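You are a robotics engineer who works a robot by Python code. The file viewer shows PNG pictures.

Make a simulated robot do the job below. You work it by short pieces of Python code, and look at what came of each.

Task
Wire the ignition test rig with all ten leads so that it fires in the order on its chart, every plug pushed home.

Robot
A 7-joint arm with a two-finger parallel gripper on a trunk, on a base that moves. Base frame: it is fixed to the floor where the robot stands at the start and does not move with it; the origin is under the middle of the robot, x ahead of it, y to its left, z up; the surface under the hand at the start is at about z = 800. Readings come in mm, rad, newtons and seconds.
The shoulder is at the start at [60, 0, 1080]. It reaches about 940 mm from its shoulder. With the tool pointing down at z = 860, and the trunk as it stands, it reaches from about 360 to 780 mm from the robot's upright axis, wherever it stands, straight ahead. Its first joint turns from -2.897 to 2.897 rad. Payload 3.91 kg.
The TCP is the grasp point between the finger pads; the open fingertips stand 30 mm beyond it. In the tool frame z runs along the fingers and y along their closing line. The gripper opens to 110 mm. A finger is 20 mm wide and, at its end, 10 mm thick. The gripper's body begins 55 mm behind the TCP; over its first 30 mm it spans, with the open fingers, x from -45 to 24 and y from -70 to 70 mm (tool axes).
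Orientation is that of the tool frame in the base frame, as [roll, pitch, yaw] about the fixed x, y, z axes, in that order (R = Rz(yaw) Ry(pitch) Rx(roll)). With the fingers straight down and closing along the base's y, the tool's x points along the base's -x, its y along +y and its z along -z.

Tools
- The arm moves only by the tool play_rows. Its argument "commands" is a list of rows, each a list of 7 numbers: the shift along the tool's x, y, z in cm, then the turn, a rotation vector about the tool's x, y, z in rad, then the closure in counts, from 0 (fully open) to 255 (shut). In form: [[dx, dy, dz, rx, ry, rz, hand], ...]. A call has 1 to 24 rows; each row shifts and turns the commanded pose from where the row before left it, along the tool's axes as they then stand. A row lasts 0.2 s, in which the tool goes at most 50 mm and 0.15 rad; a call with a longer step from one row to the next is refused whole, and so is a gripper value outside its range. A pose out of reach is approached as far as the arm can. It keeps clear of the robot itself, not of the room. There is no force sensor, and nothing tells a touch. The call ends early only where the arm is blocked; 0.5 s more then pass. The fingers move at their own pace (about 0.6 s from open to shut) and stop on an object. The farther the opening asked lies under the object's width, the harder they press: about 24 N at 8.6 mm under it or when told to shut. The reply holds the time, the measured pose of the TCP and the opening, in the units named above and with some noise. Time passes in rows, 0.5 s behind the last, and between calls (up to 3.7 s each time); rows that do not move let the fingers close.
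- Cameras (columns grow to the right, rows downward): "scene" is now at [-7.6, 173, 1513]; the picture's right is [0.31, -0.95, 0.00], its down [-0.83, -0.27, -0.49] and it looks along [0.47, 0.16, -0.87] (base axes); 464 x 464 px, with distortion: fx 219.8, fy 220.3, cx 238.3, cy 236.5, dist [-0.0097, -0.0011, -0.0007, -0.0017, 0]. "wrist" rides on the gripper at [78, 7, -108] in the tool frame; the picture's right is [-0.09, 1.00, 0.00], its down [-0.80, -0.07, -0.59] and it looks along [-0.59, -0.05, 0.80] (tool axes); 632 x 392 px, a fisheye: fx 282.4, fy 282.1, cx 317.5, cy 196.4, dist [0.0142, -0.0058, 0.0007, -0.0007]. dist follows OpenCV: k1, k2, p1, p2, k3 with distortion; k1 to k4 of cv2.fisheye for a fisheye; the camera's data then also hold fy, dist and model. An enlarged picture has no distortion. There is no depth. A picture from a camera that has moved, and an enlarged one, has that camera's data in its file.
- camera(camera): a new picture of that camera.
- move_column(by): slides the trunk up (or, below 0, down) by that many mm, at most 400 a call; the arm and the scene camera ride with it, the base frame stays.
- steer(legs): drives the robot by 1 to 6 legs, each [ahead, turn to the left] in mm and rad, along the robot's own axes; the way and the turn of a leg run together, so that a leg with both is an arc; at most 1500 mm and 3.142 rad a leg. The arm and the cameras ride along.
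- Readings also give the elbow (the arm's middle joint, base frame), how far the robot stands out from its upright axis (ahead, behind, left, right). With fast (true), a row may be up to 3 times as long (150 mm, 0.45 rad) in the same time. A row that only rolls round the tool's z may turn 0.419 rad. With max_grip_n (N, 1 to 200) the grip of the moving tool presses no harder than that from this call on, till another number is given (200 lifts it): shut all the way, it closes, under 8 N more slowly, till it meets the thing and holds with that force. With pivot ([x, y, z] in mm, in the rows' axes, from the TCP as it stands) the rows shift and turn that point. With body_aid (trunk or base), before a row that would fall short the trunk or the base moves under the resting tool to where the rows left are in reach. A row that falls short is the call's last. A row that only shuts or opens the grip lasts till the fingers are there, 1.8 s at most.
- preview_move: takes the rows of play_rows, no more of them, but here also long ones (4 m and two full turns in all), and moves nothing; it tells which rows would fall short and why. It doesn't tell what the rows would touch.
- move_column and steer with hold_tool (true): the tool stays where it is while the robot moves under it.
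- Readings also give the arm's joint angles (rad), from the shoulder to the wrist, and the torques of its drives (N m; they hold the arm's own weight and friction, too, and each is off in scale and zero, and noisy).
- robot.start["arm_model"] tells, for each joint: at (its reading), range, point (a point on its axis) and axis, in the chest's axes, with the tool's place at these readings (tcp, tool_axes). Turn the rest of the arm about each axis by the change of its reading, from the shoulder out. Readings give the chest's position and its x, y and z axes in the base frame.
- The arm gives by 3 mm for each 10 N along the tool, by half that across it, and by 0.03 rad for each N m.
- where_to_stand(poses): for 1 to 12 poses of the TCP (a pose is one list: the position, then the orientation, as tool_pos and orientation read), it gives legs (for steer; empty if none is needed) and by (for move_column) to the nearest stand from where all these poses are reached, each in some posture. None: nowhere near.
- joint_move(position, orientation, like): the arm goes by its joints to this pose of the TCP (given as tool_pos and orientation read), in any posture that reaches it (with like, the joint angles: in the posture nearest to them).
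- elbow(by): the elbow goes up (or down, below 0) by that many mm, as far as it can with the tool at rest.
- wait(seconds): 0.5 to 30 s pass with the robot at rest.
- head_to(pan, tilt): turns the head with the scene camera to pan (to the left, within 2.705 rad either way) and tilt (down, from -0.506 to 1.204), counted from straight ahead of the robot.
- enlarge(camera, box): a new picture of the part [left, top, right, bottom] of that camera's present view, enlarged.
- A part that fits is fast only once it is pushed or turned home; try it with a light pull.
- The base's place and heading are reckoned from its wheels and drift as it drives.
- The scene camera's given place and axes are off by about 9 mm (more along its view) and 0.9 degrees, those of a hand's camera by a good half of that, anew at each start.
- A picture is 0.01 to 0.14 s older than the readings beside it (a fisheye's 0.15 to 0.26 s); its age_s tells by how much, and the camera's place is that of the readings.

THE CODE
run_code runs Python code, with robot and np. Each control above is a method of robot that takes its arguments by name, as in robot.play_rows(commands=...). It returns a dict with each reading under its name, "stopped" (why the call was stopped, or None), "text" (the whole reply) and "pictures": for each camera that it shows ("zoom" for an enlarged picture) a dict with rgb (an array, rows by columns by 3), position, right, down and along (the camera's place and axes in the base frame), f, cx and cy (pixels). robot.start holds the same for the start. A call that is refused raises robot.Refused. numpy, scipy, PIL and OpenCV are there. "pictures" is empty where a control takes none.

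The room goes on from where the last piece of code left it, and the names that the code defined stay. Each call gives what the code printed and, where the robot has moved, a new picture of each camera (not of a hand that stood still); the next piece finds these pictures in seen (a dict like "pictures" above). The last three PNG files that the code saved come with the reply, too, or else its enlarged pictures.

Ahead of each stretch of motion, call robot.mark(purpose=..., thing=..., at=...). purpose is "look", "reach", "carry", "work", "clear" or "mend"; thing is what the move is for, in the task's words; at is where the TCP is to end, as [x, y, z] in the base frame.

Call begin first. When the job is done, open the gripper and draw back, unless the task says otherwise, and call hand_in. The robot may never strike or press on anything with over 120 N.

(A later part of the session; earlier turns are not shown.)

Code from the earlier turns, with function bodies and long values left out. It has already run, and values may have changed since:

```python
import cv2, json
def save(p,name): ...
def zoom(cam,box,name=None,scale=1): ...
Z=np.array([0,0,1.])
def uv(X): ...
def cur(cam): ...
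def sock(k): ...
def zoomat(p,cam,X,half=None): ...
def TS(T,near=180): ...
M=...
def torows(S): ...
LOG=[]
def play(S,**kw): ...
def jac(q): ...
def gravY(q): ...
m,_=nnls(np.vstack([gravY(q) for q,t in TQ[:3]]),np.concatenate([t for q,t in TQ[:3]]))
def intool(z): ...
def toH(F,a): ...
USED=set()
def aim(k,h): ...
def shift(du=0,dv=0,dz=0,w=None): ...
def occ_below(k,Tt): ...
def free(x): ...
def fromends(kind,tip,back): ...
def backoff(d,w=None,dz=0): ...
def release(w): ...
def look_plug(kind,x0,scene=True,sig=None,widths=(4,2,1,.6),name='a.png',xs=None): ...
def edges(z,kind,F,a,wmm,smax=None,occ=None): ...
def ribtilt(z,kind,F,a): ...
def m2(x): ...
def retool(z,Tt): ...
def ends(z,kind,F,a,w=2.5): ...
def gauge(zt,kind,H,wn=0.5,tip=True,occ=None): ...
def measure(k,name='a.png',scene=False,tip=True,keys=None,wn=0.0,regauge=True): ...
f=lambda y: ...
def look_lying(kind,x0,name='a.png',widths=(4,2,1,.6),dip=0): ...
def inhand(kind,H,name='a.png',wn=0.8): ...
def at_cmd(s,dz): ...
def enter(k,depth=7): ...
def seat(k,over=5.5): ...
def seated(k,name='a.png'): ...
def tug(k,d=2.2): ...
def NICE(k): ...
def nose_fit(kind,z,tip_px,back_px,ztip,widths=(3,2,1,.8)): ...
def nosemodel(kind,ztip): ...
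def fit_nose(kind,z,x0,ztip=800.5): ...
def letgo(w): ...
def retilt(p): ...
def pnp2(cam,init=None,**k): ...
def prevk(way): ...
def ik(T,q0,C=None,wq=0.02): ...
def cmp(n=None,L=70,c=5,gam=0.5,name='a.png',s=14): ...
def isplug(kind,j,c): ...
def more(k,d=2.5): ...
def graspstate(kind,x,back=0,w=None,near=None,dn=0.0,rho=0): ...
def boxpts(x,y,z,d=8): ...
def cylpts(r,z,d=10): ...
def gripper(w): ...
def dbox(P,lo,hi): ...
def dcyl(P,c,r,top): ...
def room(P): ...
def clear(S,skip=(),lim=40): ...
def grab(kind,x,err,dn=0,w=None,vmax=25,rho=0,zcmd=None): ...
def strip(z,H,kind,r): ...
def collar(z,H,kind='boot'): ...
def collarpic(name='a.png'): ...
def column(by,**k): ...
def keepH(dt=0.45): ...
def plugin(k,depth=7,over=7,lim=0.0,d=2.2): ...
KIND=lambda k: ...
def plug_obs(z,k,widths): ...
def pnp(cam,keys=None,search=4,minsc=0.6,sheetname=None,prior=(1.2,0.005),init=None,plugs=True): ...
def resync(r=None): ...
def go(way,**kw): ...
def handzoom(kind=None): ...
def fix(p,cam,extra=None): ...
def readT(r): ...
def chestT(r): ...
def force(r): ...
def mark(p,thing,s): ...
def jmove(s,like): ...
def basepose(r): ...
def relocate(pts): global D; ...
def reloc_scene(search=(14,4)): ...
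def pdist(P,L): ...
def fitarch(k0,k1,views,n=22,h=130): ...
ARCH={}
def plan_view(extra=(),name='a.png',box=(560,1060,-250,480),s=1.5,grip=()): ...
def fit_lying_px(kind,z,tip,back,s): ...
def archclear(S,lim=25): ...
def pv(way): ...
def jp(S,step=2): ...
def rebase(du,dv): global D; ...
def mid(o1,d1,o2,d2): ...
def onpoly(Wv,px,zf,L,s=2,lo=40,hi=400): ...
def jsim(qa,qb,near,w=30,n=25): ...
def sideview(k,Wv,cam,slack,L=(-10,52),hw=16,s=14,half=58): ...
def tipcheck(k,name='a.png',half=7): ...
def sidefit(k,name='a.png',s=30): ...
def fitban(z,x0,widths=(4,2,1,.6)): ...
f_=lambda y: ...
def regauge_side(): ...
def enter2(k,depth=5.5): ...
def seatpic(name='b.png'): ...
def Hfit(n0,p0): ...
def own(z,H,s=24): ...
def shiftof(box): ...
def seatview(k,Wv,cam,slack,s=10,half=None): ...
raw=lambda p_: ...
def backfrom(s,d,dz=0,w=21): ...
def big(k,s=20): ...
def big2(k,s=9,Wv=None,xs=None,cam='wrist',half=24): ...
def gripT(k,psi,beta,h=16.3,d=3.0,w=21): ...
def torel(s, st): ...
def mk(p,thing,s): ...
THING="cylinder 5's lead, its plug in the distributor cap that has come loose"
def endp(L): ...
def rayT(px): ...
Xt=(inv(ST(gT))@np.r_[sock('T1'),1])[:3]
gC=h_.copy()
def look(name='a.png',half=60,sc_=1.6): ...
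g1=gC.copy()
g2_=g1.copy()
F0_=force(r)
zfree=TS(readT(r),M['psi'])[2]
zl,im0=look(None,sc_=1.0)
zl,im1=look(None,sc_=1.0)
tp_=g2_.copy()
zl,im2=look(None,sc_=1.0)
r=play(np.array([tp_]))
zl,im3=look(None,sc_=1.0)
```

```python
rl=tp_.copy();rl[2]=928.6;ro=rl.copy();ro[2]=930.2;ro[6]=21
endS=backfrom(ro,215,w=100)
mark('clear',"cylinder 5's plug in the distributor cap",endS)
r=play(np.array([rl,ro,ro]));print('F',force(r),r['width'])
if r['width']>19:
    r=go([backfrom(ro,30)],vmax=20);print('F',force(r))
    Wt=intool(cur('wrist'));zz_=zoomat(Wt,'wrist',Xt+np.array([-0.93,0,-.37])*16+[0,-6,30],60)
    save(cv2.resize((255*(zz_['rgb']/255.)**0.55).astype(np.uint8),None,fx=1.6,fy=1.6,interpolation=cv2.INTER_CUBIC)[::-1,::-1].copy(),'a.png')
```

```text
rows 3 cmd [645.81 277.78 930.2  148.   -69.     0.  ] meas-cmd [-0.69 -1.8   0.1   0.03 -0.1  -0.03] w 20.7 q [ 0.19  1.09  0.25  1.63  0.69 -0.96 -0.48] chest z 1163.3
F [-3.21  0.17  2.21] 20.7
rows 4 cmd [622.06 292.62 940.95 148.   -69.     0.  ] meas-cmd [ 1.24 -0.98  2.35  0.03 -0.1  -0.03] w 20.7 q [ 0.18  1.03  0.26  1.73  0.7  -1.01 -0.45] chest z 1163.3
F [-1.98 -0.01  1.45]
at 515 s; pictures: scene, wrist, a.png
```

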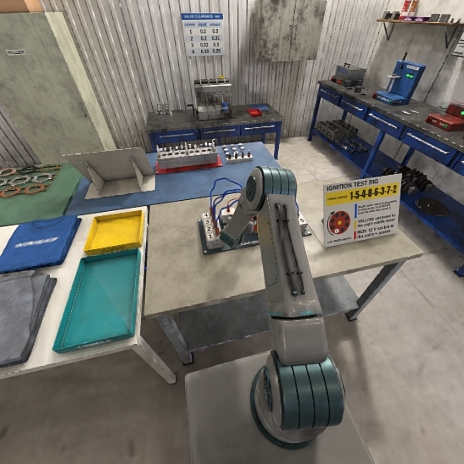

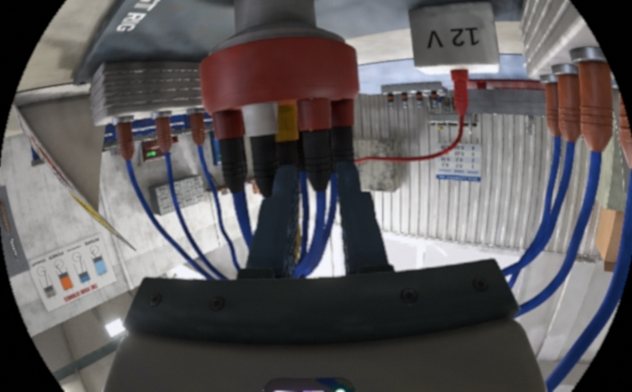

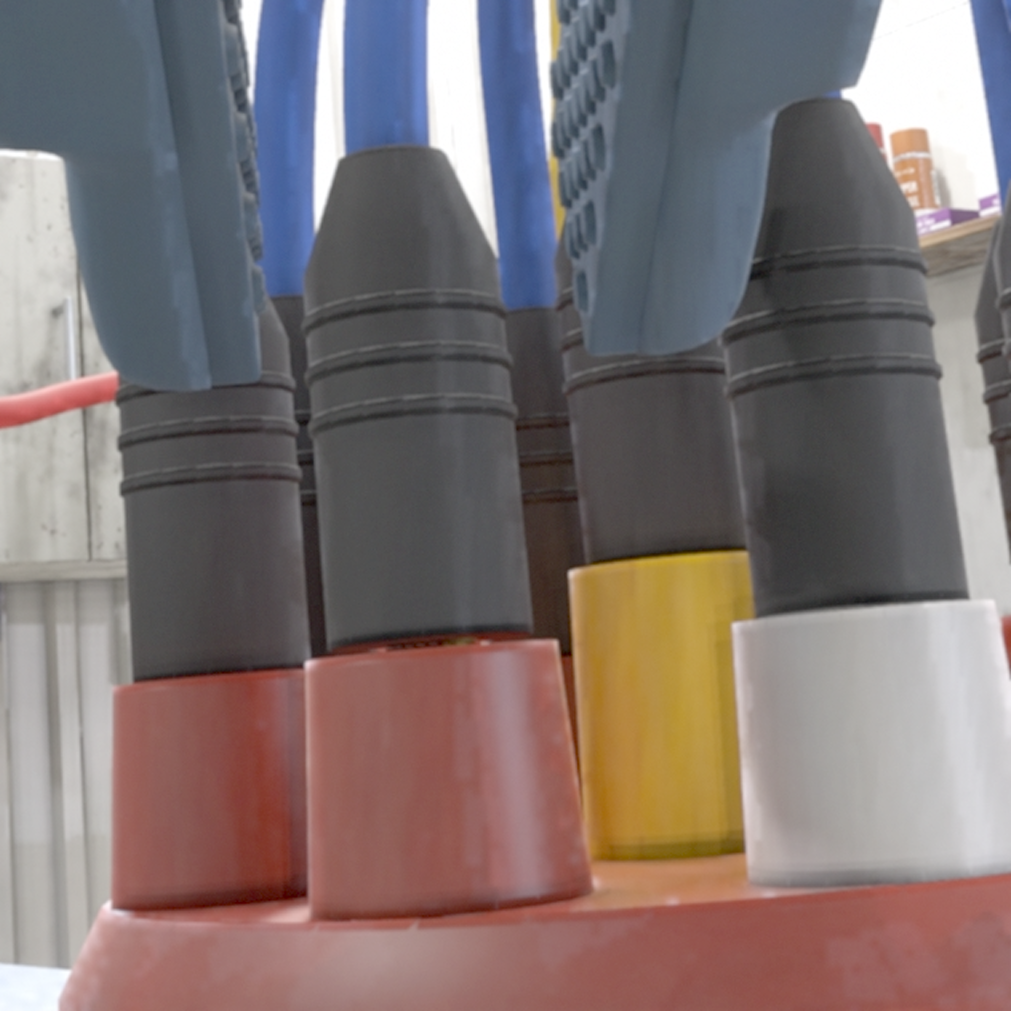

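```python
Wt=intool(cur('wrist'))
ims_=[]
for off_ in ([0,0,30],):
    zz_=zoomat(Wt,'wrist',Xt+np.array(off_)+[2,1,-2],20)
    ims_.append(cv2.resize((255*(zz_['rgb']/255.)**0.55).astype(np.uint8),None,fx=1.5,fy=1.5,interpolation=cv2.INTER_CUBIC)[::-1,::-1].copy())
save(np.hstack(ims_),'a.png')
for s_,r_ in LOG:
    for k in ('T0','T1','T2','T3','T4','T5','T6','T7','TC'):
        X_=uv(sock(k))
        if np.hypot(*(s_[:2]-X_[:2]))<9 and s_[2]<X_[2]+24:
            q_=np.array(r_['joint angles']);e_=np.array(r_['joint torques'])-gravY(q_)@m;Fz=(-np.linalg.lstsq(jac(q_)[0].T,e_,rcond=None)[0])[2]
            print(k,r_['t'],np.round(s_[2:],1),'w',r_['width'],'Fz %.0f'%Fz)
import json
print(open('pics/999_zoom.json').read()[:600])
```

```text
T2 30.8 [930.2 210.  -46.2  -0.2   0. ] w 13.8 Fz 3
T2 31.9 [917.2 210.  -46.2  -0.2   0. ] w 13.7 Fz 14
T2 32.9 [924.  210.  -46.2  -0.2   0. ] w 13.7 Fz -2
T2 34.0 [922.5 210.  -46.2  -0.2  23. ] w 22.9 Fz -0
T5 62.8 [933.2 202.  -46.2  -0.2   0. ] w 14.1 Fz 2
T5 63.9 [919.2 202.  -46.2  -0.2   0. ] w 14.1 Fz 12
T5 64.5 [926.6 202.  -46.2  -0.2   0. ] w 14.1 Fz -7
T5 65.2 [924.4 202.  -46.2  -0.2  23. ] w 22.8 Fz -1
T1 120.3 [922.6 165.  -46.4   0.2   0. ] w 14.2 Fz 14
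T1 120.7 [920.1 165.  -46.4   0.2   0. ] w 14.2 Fz 18
T1 121.4 [930.1 165.  -46.4   0.2   0. ] w 14.2 Fz -6
T1 122.1 [927.9 165.  -46.4   0.2  23. ] w 22.7 Fz 1
T7 149.6 [933.  198.  -45.9  -0.5   0. ] w 14.1 Fz 4
T7 150.6 [917.5 198.  -45.9  -0.5   0. ] w 14.1 Fz 17
T7 151.4 [926.6 198.  -45.9  -0.5   0. ] w 14.1 Fz -6
T7 152.0 [924.4 198.  -45.9  -0.5  23. ] w 22.9 Fz 2
T0 177.3 [931.8 160.  -45.6   0.2   0. ] w 14.4 Fz 3
T0 178.3 [916.3 160.  -45.6   0.2   0. ] w 14.4 Fz 19
T0 178.7 [913.8 160.  -45.6   0.2   0. ] w 14.4 Fz 24
T0 179.4 [925.5 160.  -45.6   0.2   0. ] w 14.4 Fz -4
T0 180.3 [923.3 160.  -45.6   0.2  21. ] w 21.1 Fz -1
T6 247.2 [933.2 285.  -45.9  -0.5   0. ] w 13.7 Fz 11
T6 249.5 [933.2 285.  -45.9  -0.5   0. ] w 13.7 Fz 4
T6 250.6 [914.7 285.  -45.9  -0.5   0. ] w 13.7 Fz 15
T6 251.3 [929.8 285.  -45.9  -0.5   0. ] w 13.7 Fz -4
T6 252.4 [925.3 285.  -45.9  -0.5  21. ] w 20.8 Fz -1
TC 298.1 [939.8 346.  -45.7  -0.7   0. ] w 13.9 Fz 4
TC 299.1 [921.8 346.  -45.7  -0.7   0. ] w 13.9 Fz 17
TC 299.8 [937.3 346.  -45.7  -0.7   0. ] w 13.9 Fz -3
TC 300.6 [931.8 346.  -45.7  -0.7  21. ] w 20.9 Fz 1
T4 316.3 [932.7 358.  -45.9  -0.4   0. ] w 13.9 Fz 2
T4 317.4 [914.7 358.  -45.9  -0.4   0. ] w 13.9 Fz 15
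T4 318.1 [930.2 358.  -45.9  -0.4   0. ] w 13.9 Fz -5
T4 319.0 [924.7 358.  -45.9  -0.4  21. ] w 20.9 Fz 1
T3 396.1 [934.1 348.  -45.5   0.7   0. ] w 13.9 Fz 2
T3 397.2 [916.1 348.  -45.5   0.7   0. ] w 13.9 Fz 13
T3 397.6 [912.6 348.  -45.5   0.7   0. ] w 13.9 Fz 18
T3 397.9 [910.6 348.  -45.5   0.7   0. ] w 13.9 Fz 20
T3 398.8 [930.2 348.  -45.5   0.7   0. ] w 13.9 Fz -9
T3 399.7 [924.7 348.  -45.5   0.7  20.5] w 21.1 Fz 1
T3 466.1 [927.1 350.  -45.    0.3  21. ] w 21.7 Fz -0
T3 466.6 [927.1 350.  -45.    0.3   0. ] w 13.8 Fz 1
T3 467.6 [912.1 350.  -45.    0.3   0. ] w 13.8 Fz 21
T3 468.9 [927.7 350.  -45.    0.3   0. ] w 13.8 Fz -7
T3 470.8 [923.7 350.  -45.    0.3  21. ] w 21.1 Fz -0
T1 508.9 [931. 148. -69.   0.  21.] w 22.2 Fz -1
T1 509.6 [931. 148. -69.   0.   0.] w 15.0 Fz 2
T1 510.5 [922. 148. -69.   0.   0.] w 15.0 Fz 17
T1 511.1 [932.6 148.  -69.    0.    0. ] w 15.0 Fz -2
T1 511.6 [934.3 148.  -69.    0.    0. ] w 15.0 Fz -9
T1 513.6 [930.2 148.  -69.    0.   21. ] w 20.7 Fz 2
{"position": [-79.6, 509.9, 1520.9], "right": [-0.0282, -0.9996, 0.0001], "down": [-0.8136, 0.0229, -0.581], "along": [0.5807, -0.0165, -0.8139], "f": 1336.5, "cx": 20.0, "cy": 520.9, "age_s": 0.03}
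at 515 s; pictures: a.png
```

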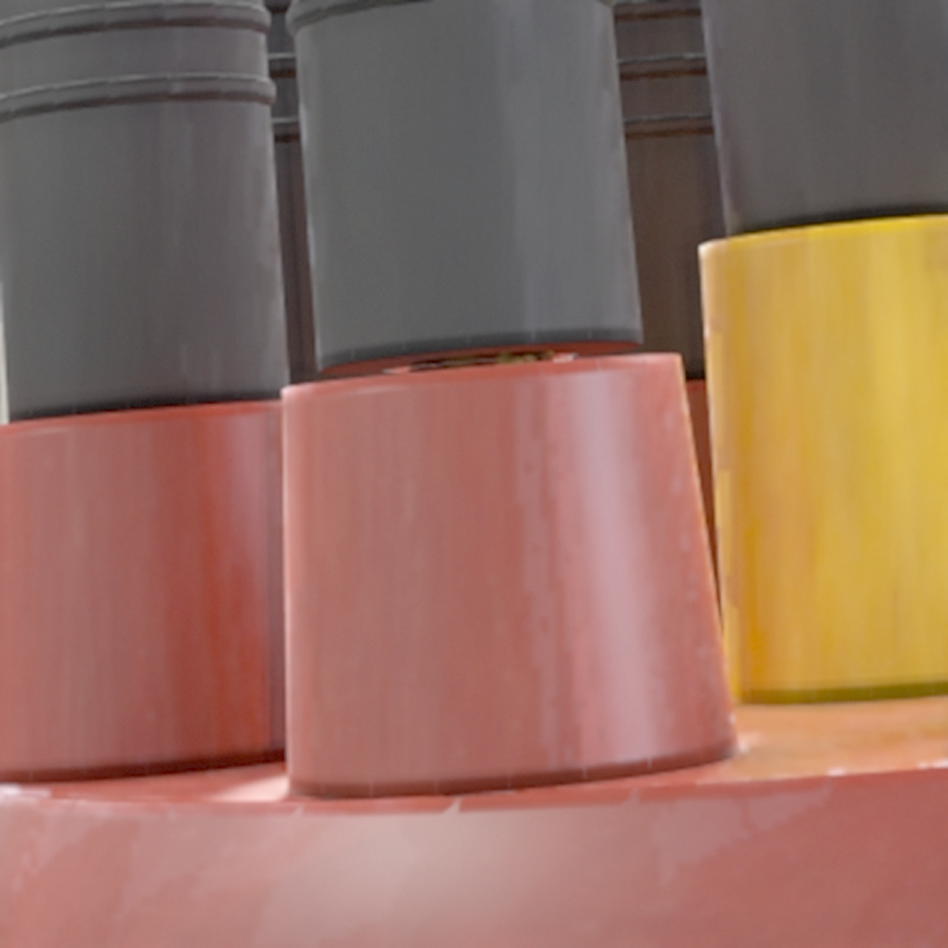

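```python
mk('mend',THING,gC)
ge=gC.copy();ge[6]=21
r=go([ge],vmax=14);print('F',force(r))
zl,iml=look()
```

```text
rows 5 cmd [646.03 278.12 930.96 148.   -69.     0.  ] meas-cmd [ 0.06 -2.06 -0.46  0.09 -0.1  -0.03] w 20.7 q [ 0.18  1.09  0.24  1.63  0.69 -0.96 -0.48] chest z 1163.3
F [-2.02 -0.45  1.52]
at 517 s; pictures: scene, wrist, a.png
```

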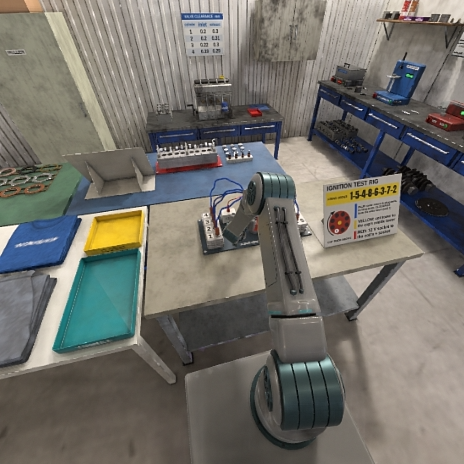

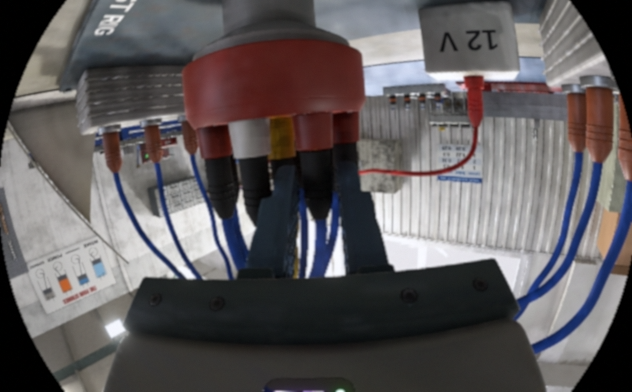

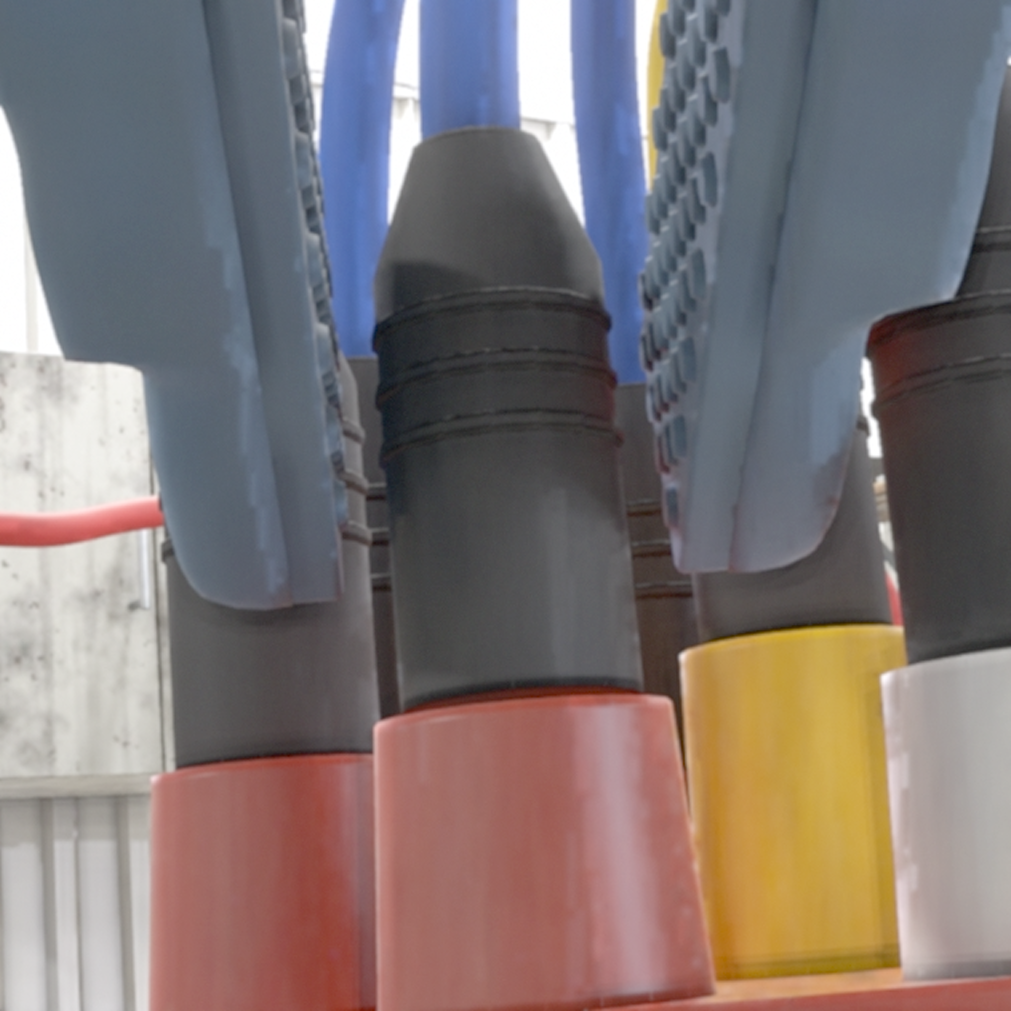

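```python
g3=gC.copy();g3[6]=0
mark('work',"press cylinder 5's plug home in the distributor cap",g3-[0,0,11,0,0,0,0])
r=play(np.array([g3]));print('F',force(r))
zl,im0=look(None,sc_=1.0)
r=play(np.array([g3-[0,0,d_,0,0,0,0] for d_ in(4,8,11,11.5)]));print('F',force(r),TS(readT(r),M['psi'])[2])
zl,im1=look(None,sc_=1.0)
tp_=g3.copy();tp_[2]=932.2
mark('work',"light pull on cylinder 5's plug in the distributor cap",tp_)
r=play(np.array([np.r_[tp_[:2],927,tp_[3:]],np.r_[tp_[:2],931,tp_[3:]],tp_]));print('F',force(r),TS(readT(r),M['psi'])[2])
zl,im2=look(None,sc_=1.0)
save(np.hstack([cv2.resize(i_[300:560,190:490],None,fx=2,fy=2,interpolation=cv2.INTER_CUBIC) for i_ in(im0,im1,im2)]),'a.png')
```

```text
rows 1 cmd [646.03 278.12 930.96 148.   -69.     0.  ] meas-cmd [ 0.02 -2.18 -0.46  0.03 -0.1  -0.03] w 14.7 q [ 0.18  1.09  0.24  1.63  0.69 -0.96 -0.48] chest z 1163.3
F [-1.96 -0.72  1.47]
rows 4 cmd [646.03 278.12 919.46 148.   -69.     0.  ] meas-cmd [ 0.87 -2.26 11.08  0.   -1.42 -0.22] w 14.6 q [ 0.18  1.1   0.24  1.62  0.68 -0.98 -0.46] chest z 1163.1
F [-3.08 -0.25 18.74] 930.5452742036946
rows 3 cmd [646.03 278.12 932.2  148.   -69.     0.  ] meas-cmd [ 0.89 -1.52 -2.29 -0.02  0.07  0.03] w 14.6 q [ 0.19  1.09  0.26  1.63  0.69 -0.96 -0.49] chest z 1164.3
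F [-0.31 -2.06 -5.79] 929.9132133564734
at 519 s; pictures: scene, wrist, a.png
```

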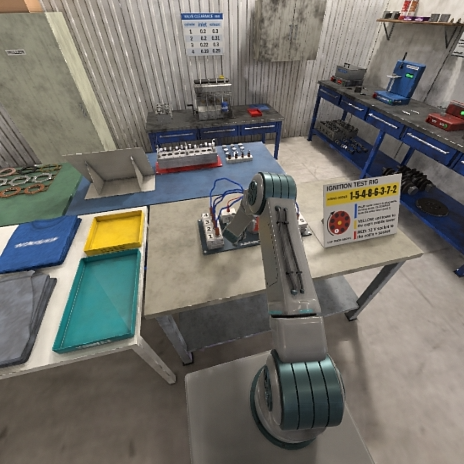

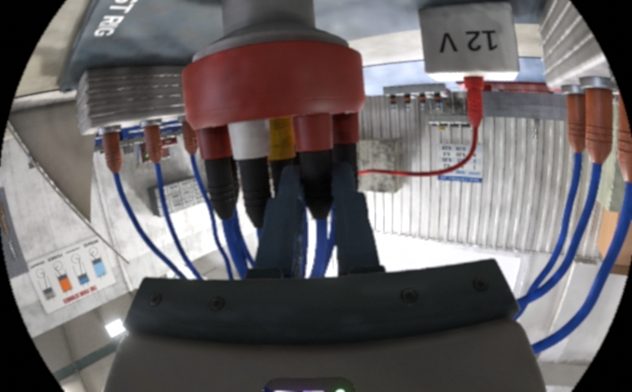

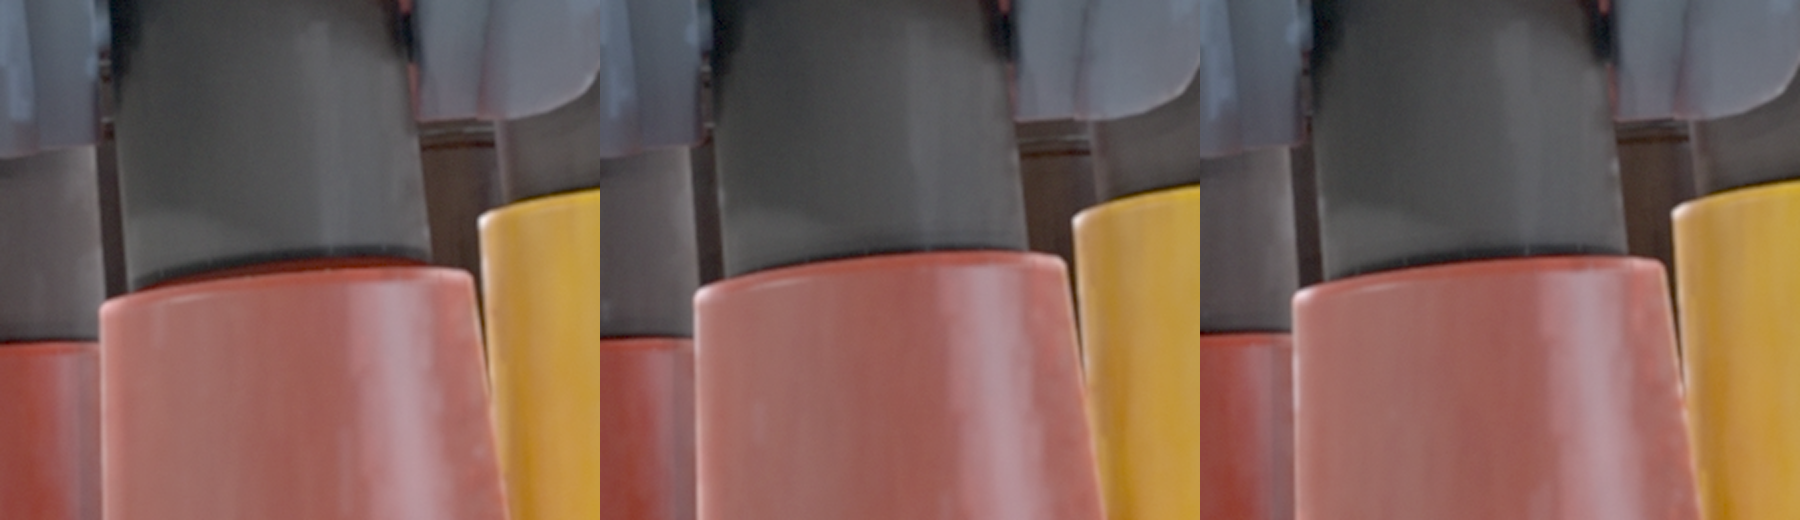

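```python
rl=tp_.copy();rl[2]=926.5;ro=rl.copy();ro[6]=21
endS=backfrom(ro,215,w=100)
mark('clear',"cylinder 5's plug in the distributor cap",endS)
r=play(np.array([np.r_[rl[:2],928,rl[3:]],rl,ro]));print('F',force(r),r['width'])
zl,im3=look(None,sc_=1.0)
save(np.hstack([cv2.resize(i_[280:540,190:490],None,fx=2,fy=2,interpolation=cv2.INTER_CUBIC) for i_ in(im0,im1,im3)]),'a.png');save(im3,'b.png')
```

```text
rows 3 cmd [646.03 278.12 926.5  148.   -69.     0.  ] meas-cmd [ 0.45  0.08  0.01 -0.12 -0.33  0.11] w 21.0 q [ 0.19  1.1   0.25  1.62  0.69 -0.97 -0.48] chest z 1164.5
F [-1.22  0.01  0.59] 21.0
at 520 s; pictures: scene, wrist, a.png, b.png
```

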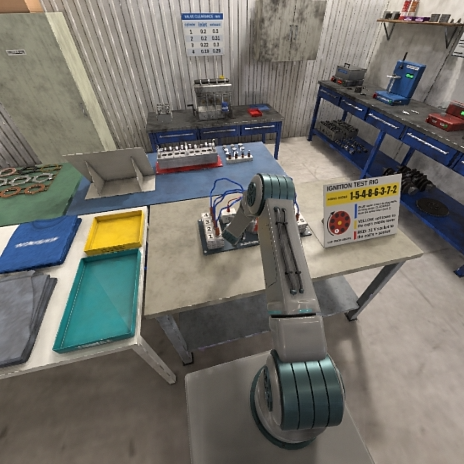

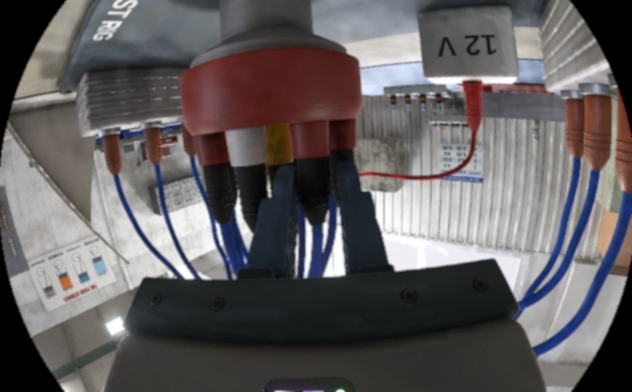

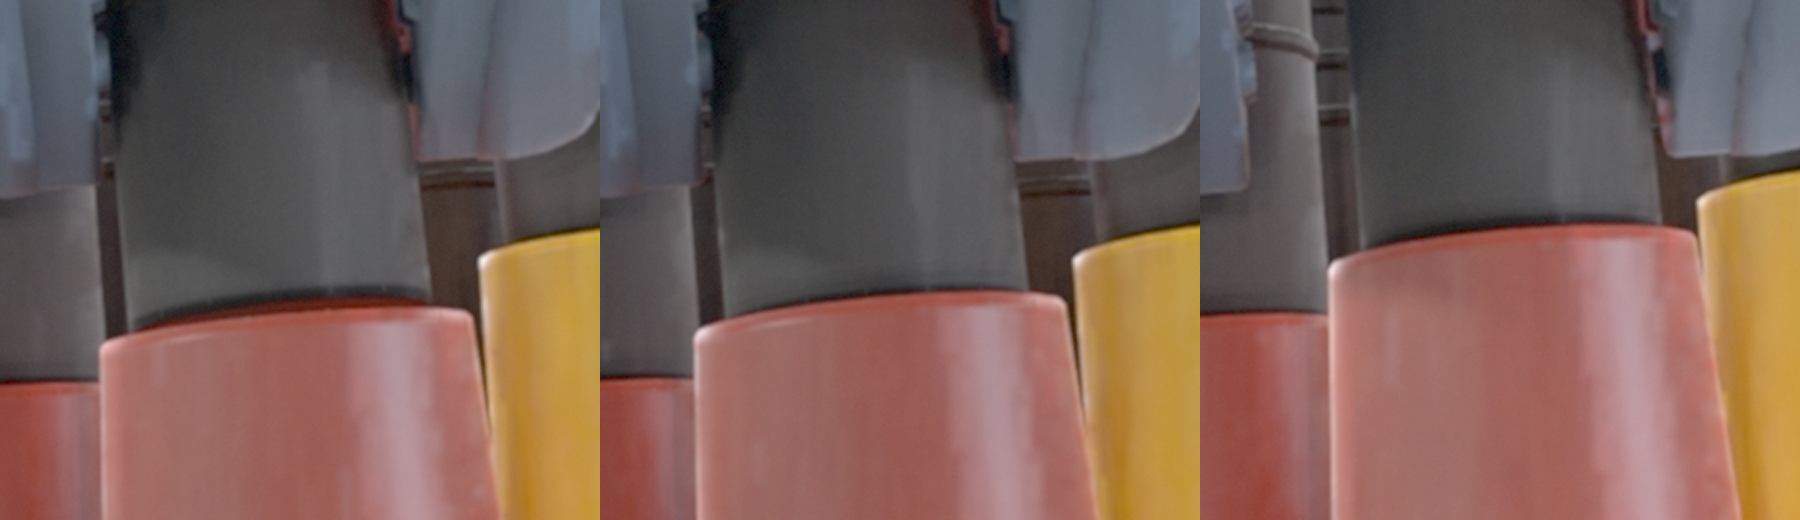

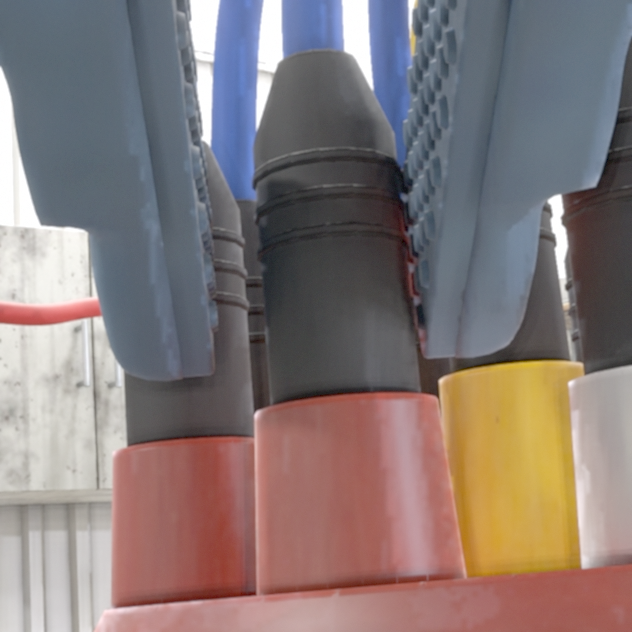

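```python
c0=ro.copy();c0[:3]+=uv(M['T'][:3,:3]@[0,-1.9,0])
way_=[backfrom(c0,165),backfrom(c0,235,w=105)]
USED.remove('T1');own_=ARCH.pop(('T1','W5'))
S1_=np.array([c0,c0,backfrom(c0,4),backfrom(c0,14),backfrom(c0,32),backfrom(c0,60),backfrom(c0,95),backfrom(c0,130),backfrom(c0,165),backfrom(c0,195,w=55),backfrom(c0,220,w=90),backfrom(c0,235,w=105)])
clear(S1_,lim=45);archclear(S1_,lim=45)
ARCH[('T1','W5')]=own_;USED.append('T1') if isinstance(USED,list) else USED.add('T1')
t_=robot.preview_move(commands=torows(S1_))['text'];print(t_)
if 'every row is in reach' in t_:
    mark('clear',"cylinder 5's plug in the distributor cap",S1_[-1])
    r=play(S1_);print(force(r))
    Wv,xs=pnp2('wrist',keys=['T0','T7','T2','W1','W5','W6','W7','W8','W2'])
    save(np.hstack([big2(k,s=14,Wv=Wv,xs=xs,half=26)[100:800] for k in('T7','T0','T1','T2')]),'a.png')
    z=fix(zoomat(Wv,'wrist',sock('TC')+10*Z,42),'wrist',xs);im=z['rgb'][::-1,::-1].astype(np.float32);im=(255*(im/255.)**0.55).astype(np.uint8)
    save(cv2.resize(im,None,fx=1.8,fy=1.8,interpolation=cv2.INTER_CUBIC),'b.png')
```

```text
clearances {'fingers-cap': (24, 0), 'fingers-towers': (6, 0), 'fingers-plugs': (5, 0), 'body-plugs': (43, 4)}
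arches {'fingers-T2': (24, 0), 'fingers-T7': (40, 2), 'fingers-T0': (12, 0), 'body-T0': (24, 3), 'wrist-T0': (42, 3), 'fingers-TC': (34, 0)}
every row is in reach
rows 12 cmd [ 458.97  392.76 1010.72  148.    -69.      0.  ] meas-cmd [-2.04 -1.71  0.66 -0.25 -0.27 -0.03] w 105.2 q [ 0.05  0.74  0.41  2.28  0.92 -1.31 -0.32] chest z 1162.6
[-2.08 -0.28  2.15]
pnp wrist ['t0', 't2', 'w1', 'w5', 'w7'] med 0.07 max 0.12 slack [ 1.13 -1.63  4.5 ] [ 1.62 -9.97 -3.35]
at 523 s; pictures: scene, wrist, a.png, b.png
```

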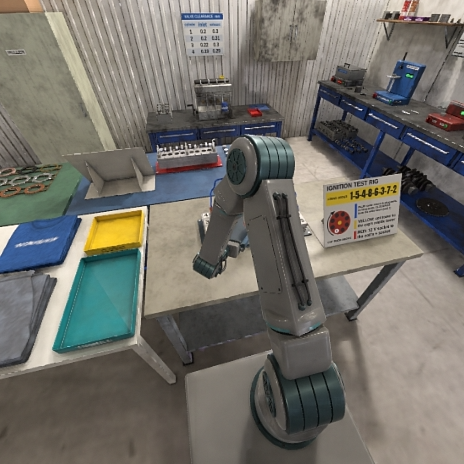

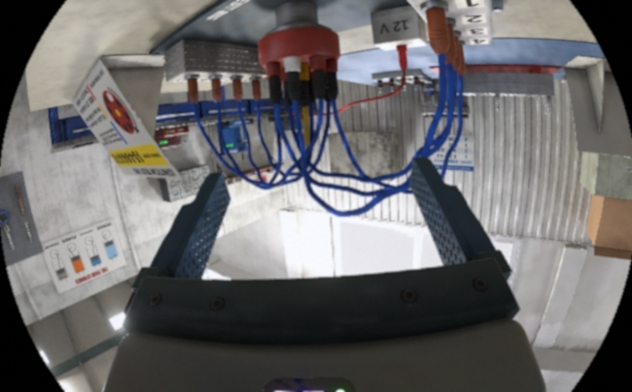

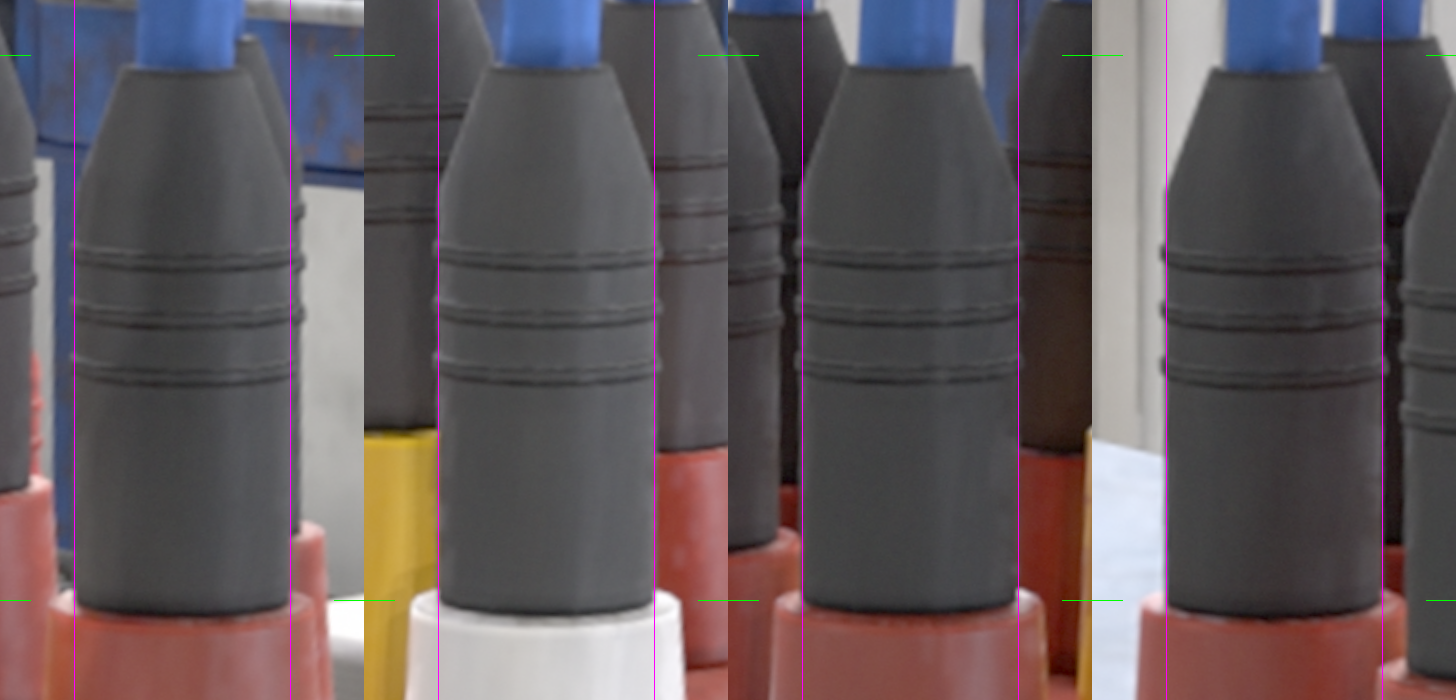

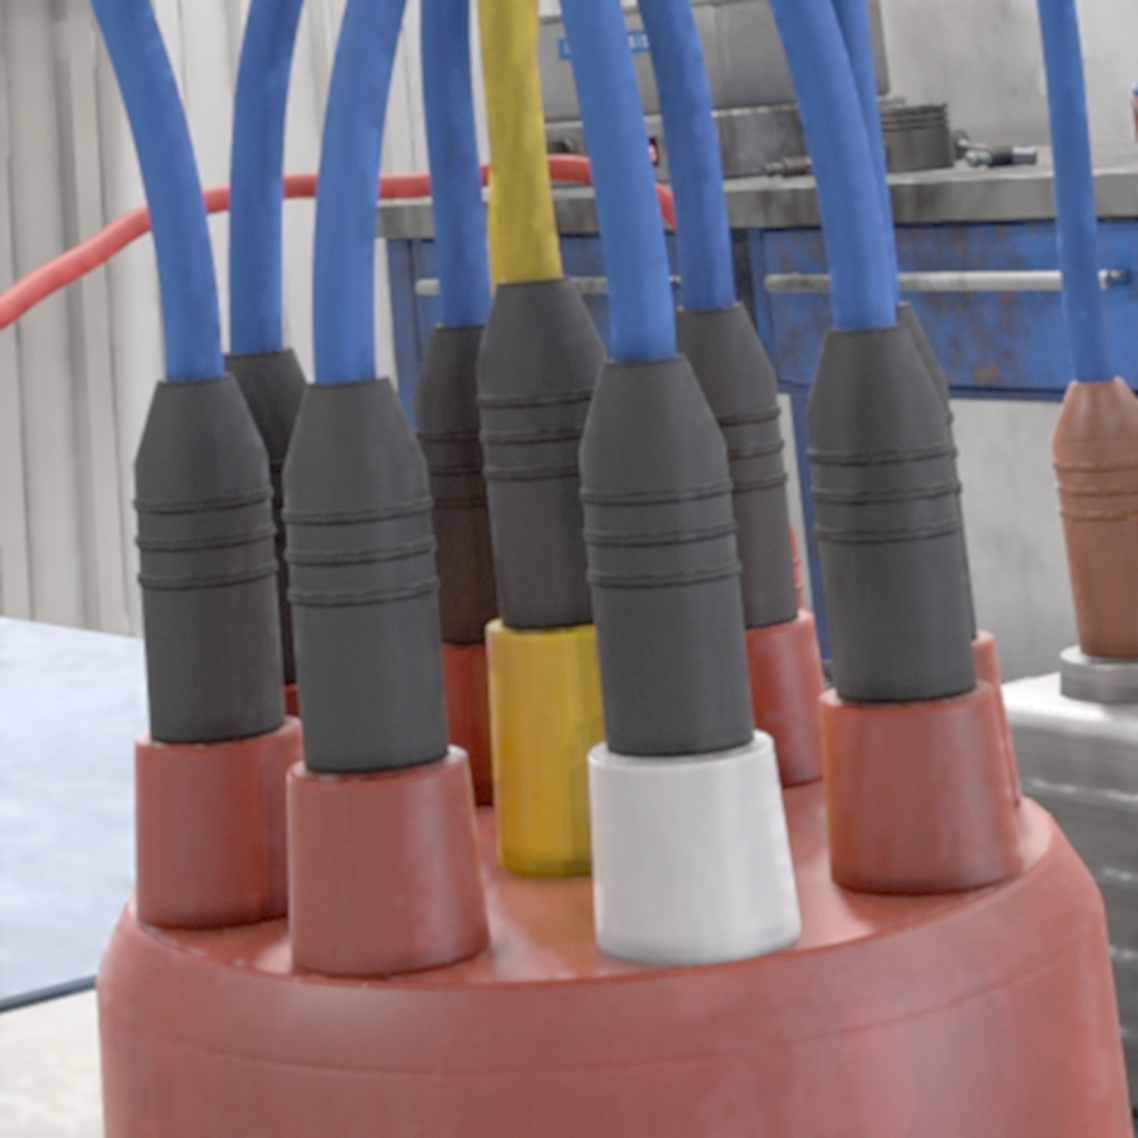

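```python
save(np.hstack([big2(k,Wv=Wv,xs=xs,half=(44 if k=='W1' else 26)) for k in('W1','W2','W3','W4','W5','W6','W7','W8')]),'a.png')
save(np.hstack([big2(k,Wv=Wv,xs=xs) for k in('T3','T4','T5','T6','TC','V12')]),'b.png')
z=zoom('scene',[320,170,410,250],'c.png',1.6)
```

```text
at 523 s; pictures: a.png, b.png, c.png
```

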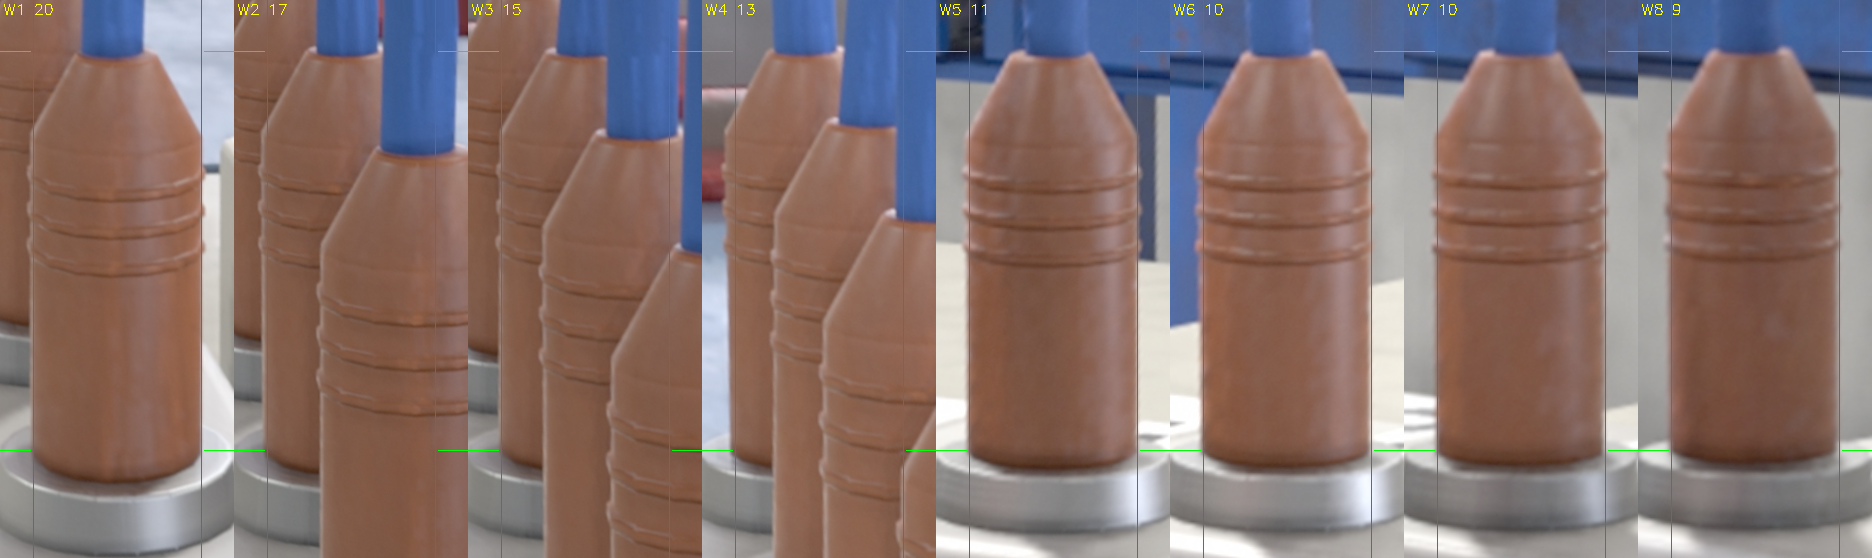

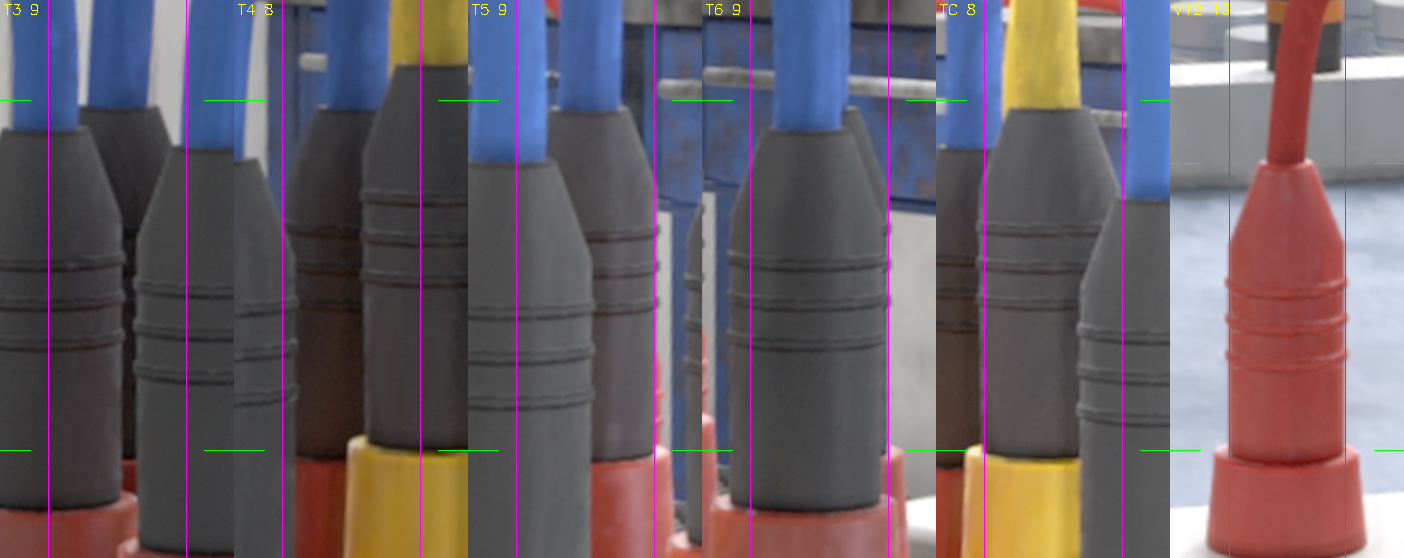

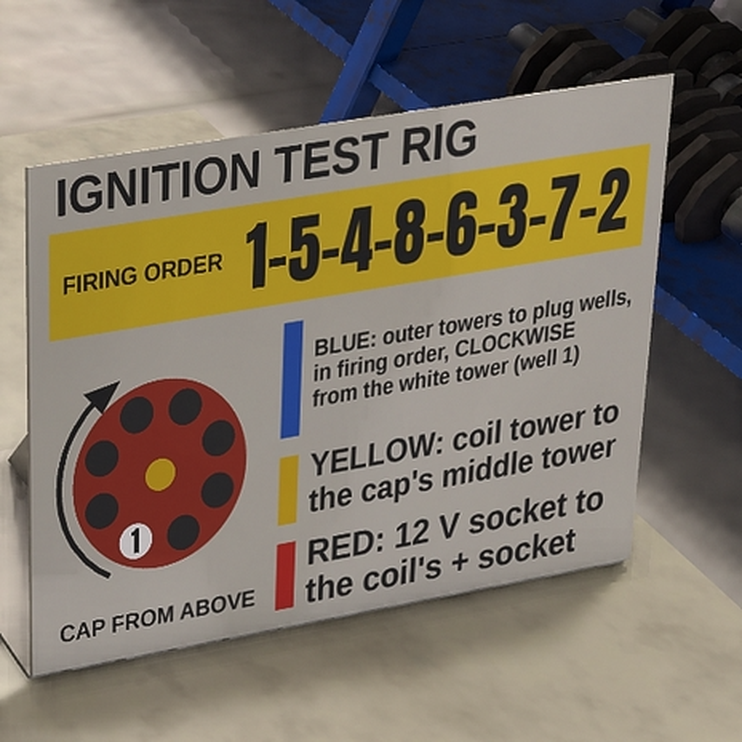

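Request:
hand_in()

```text
Handed in.
```

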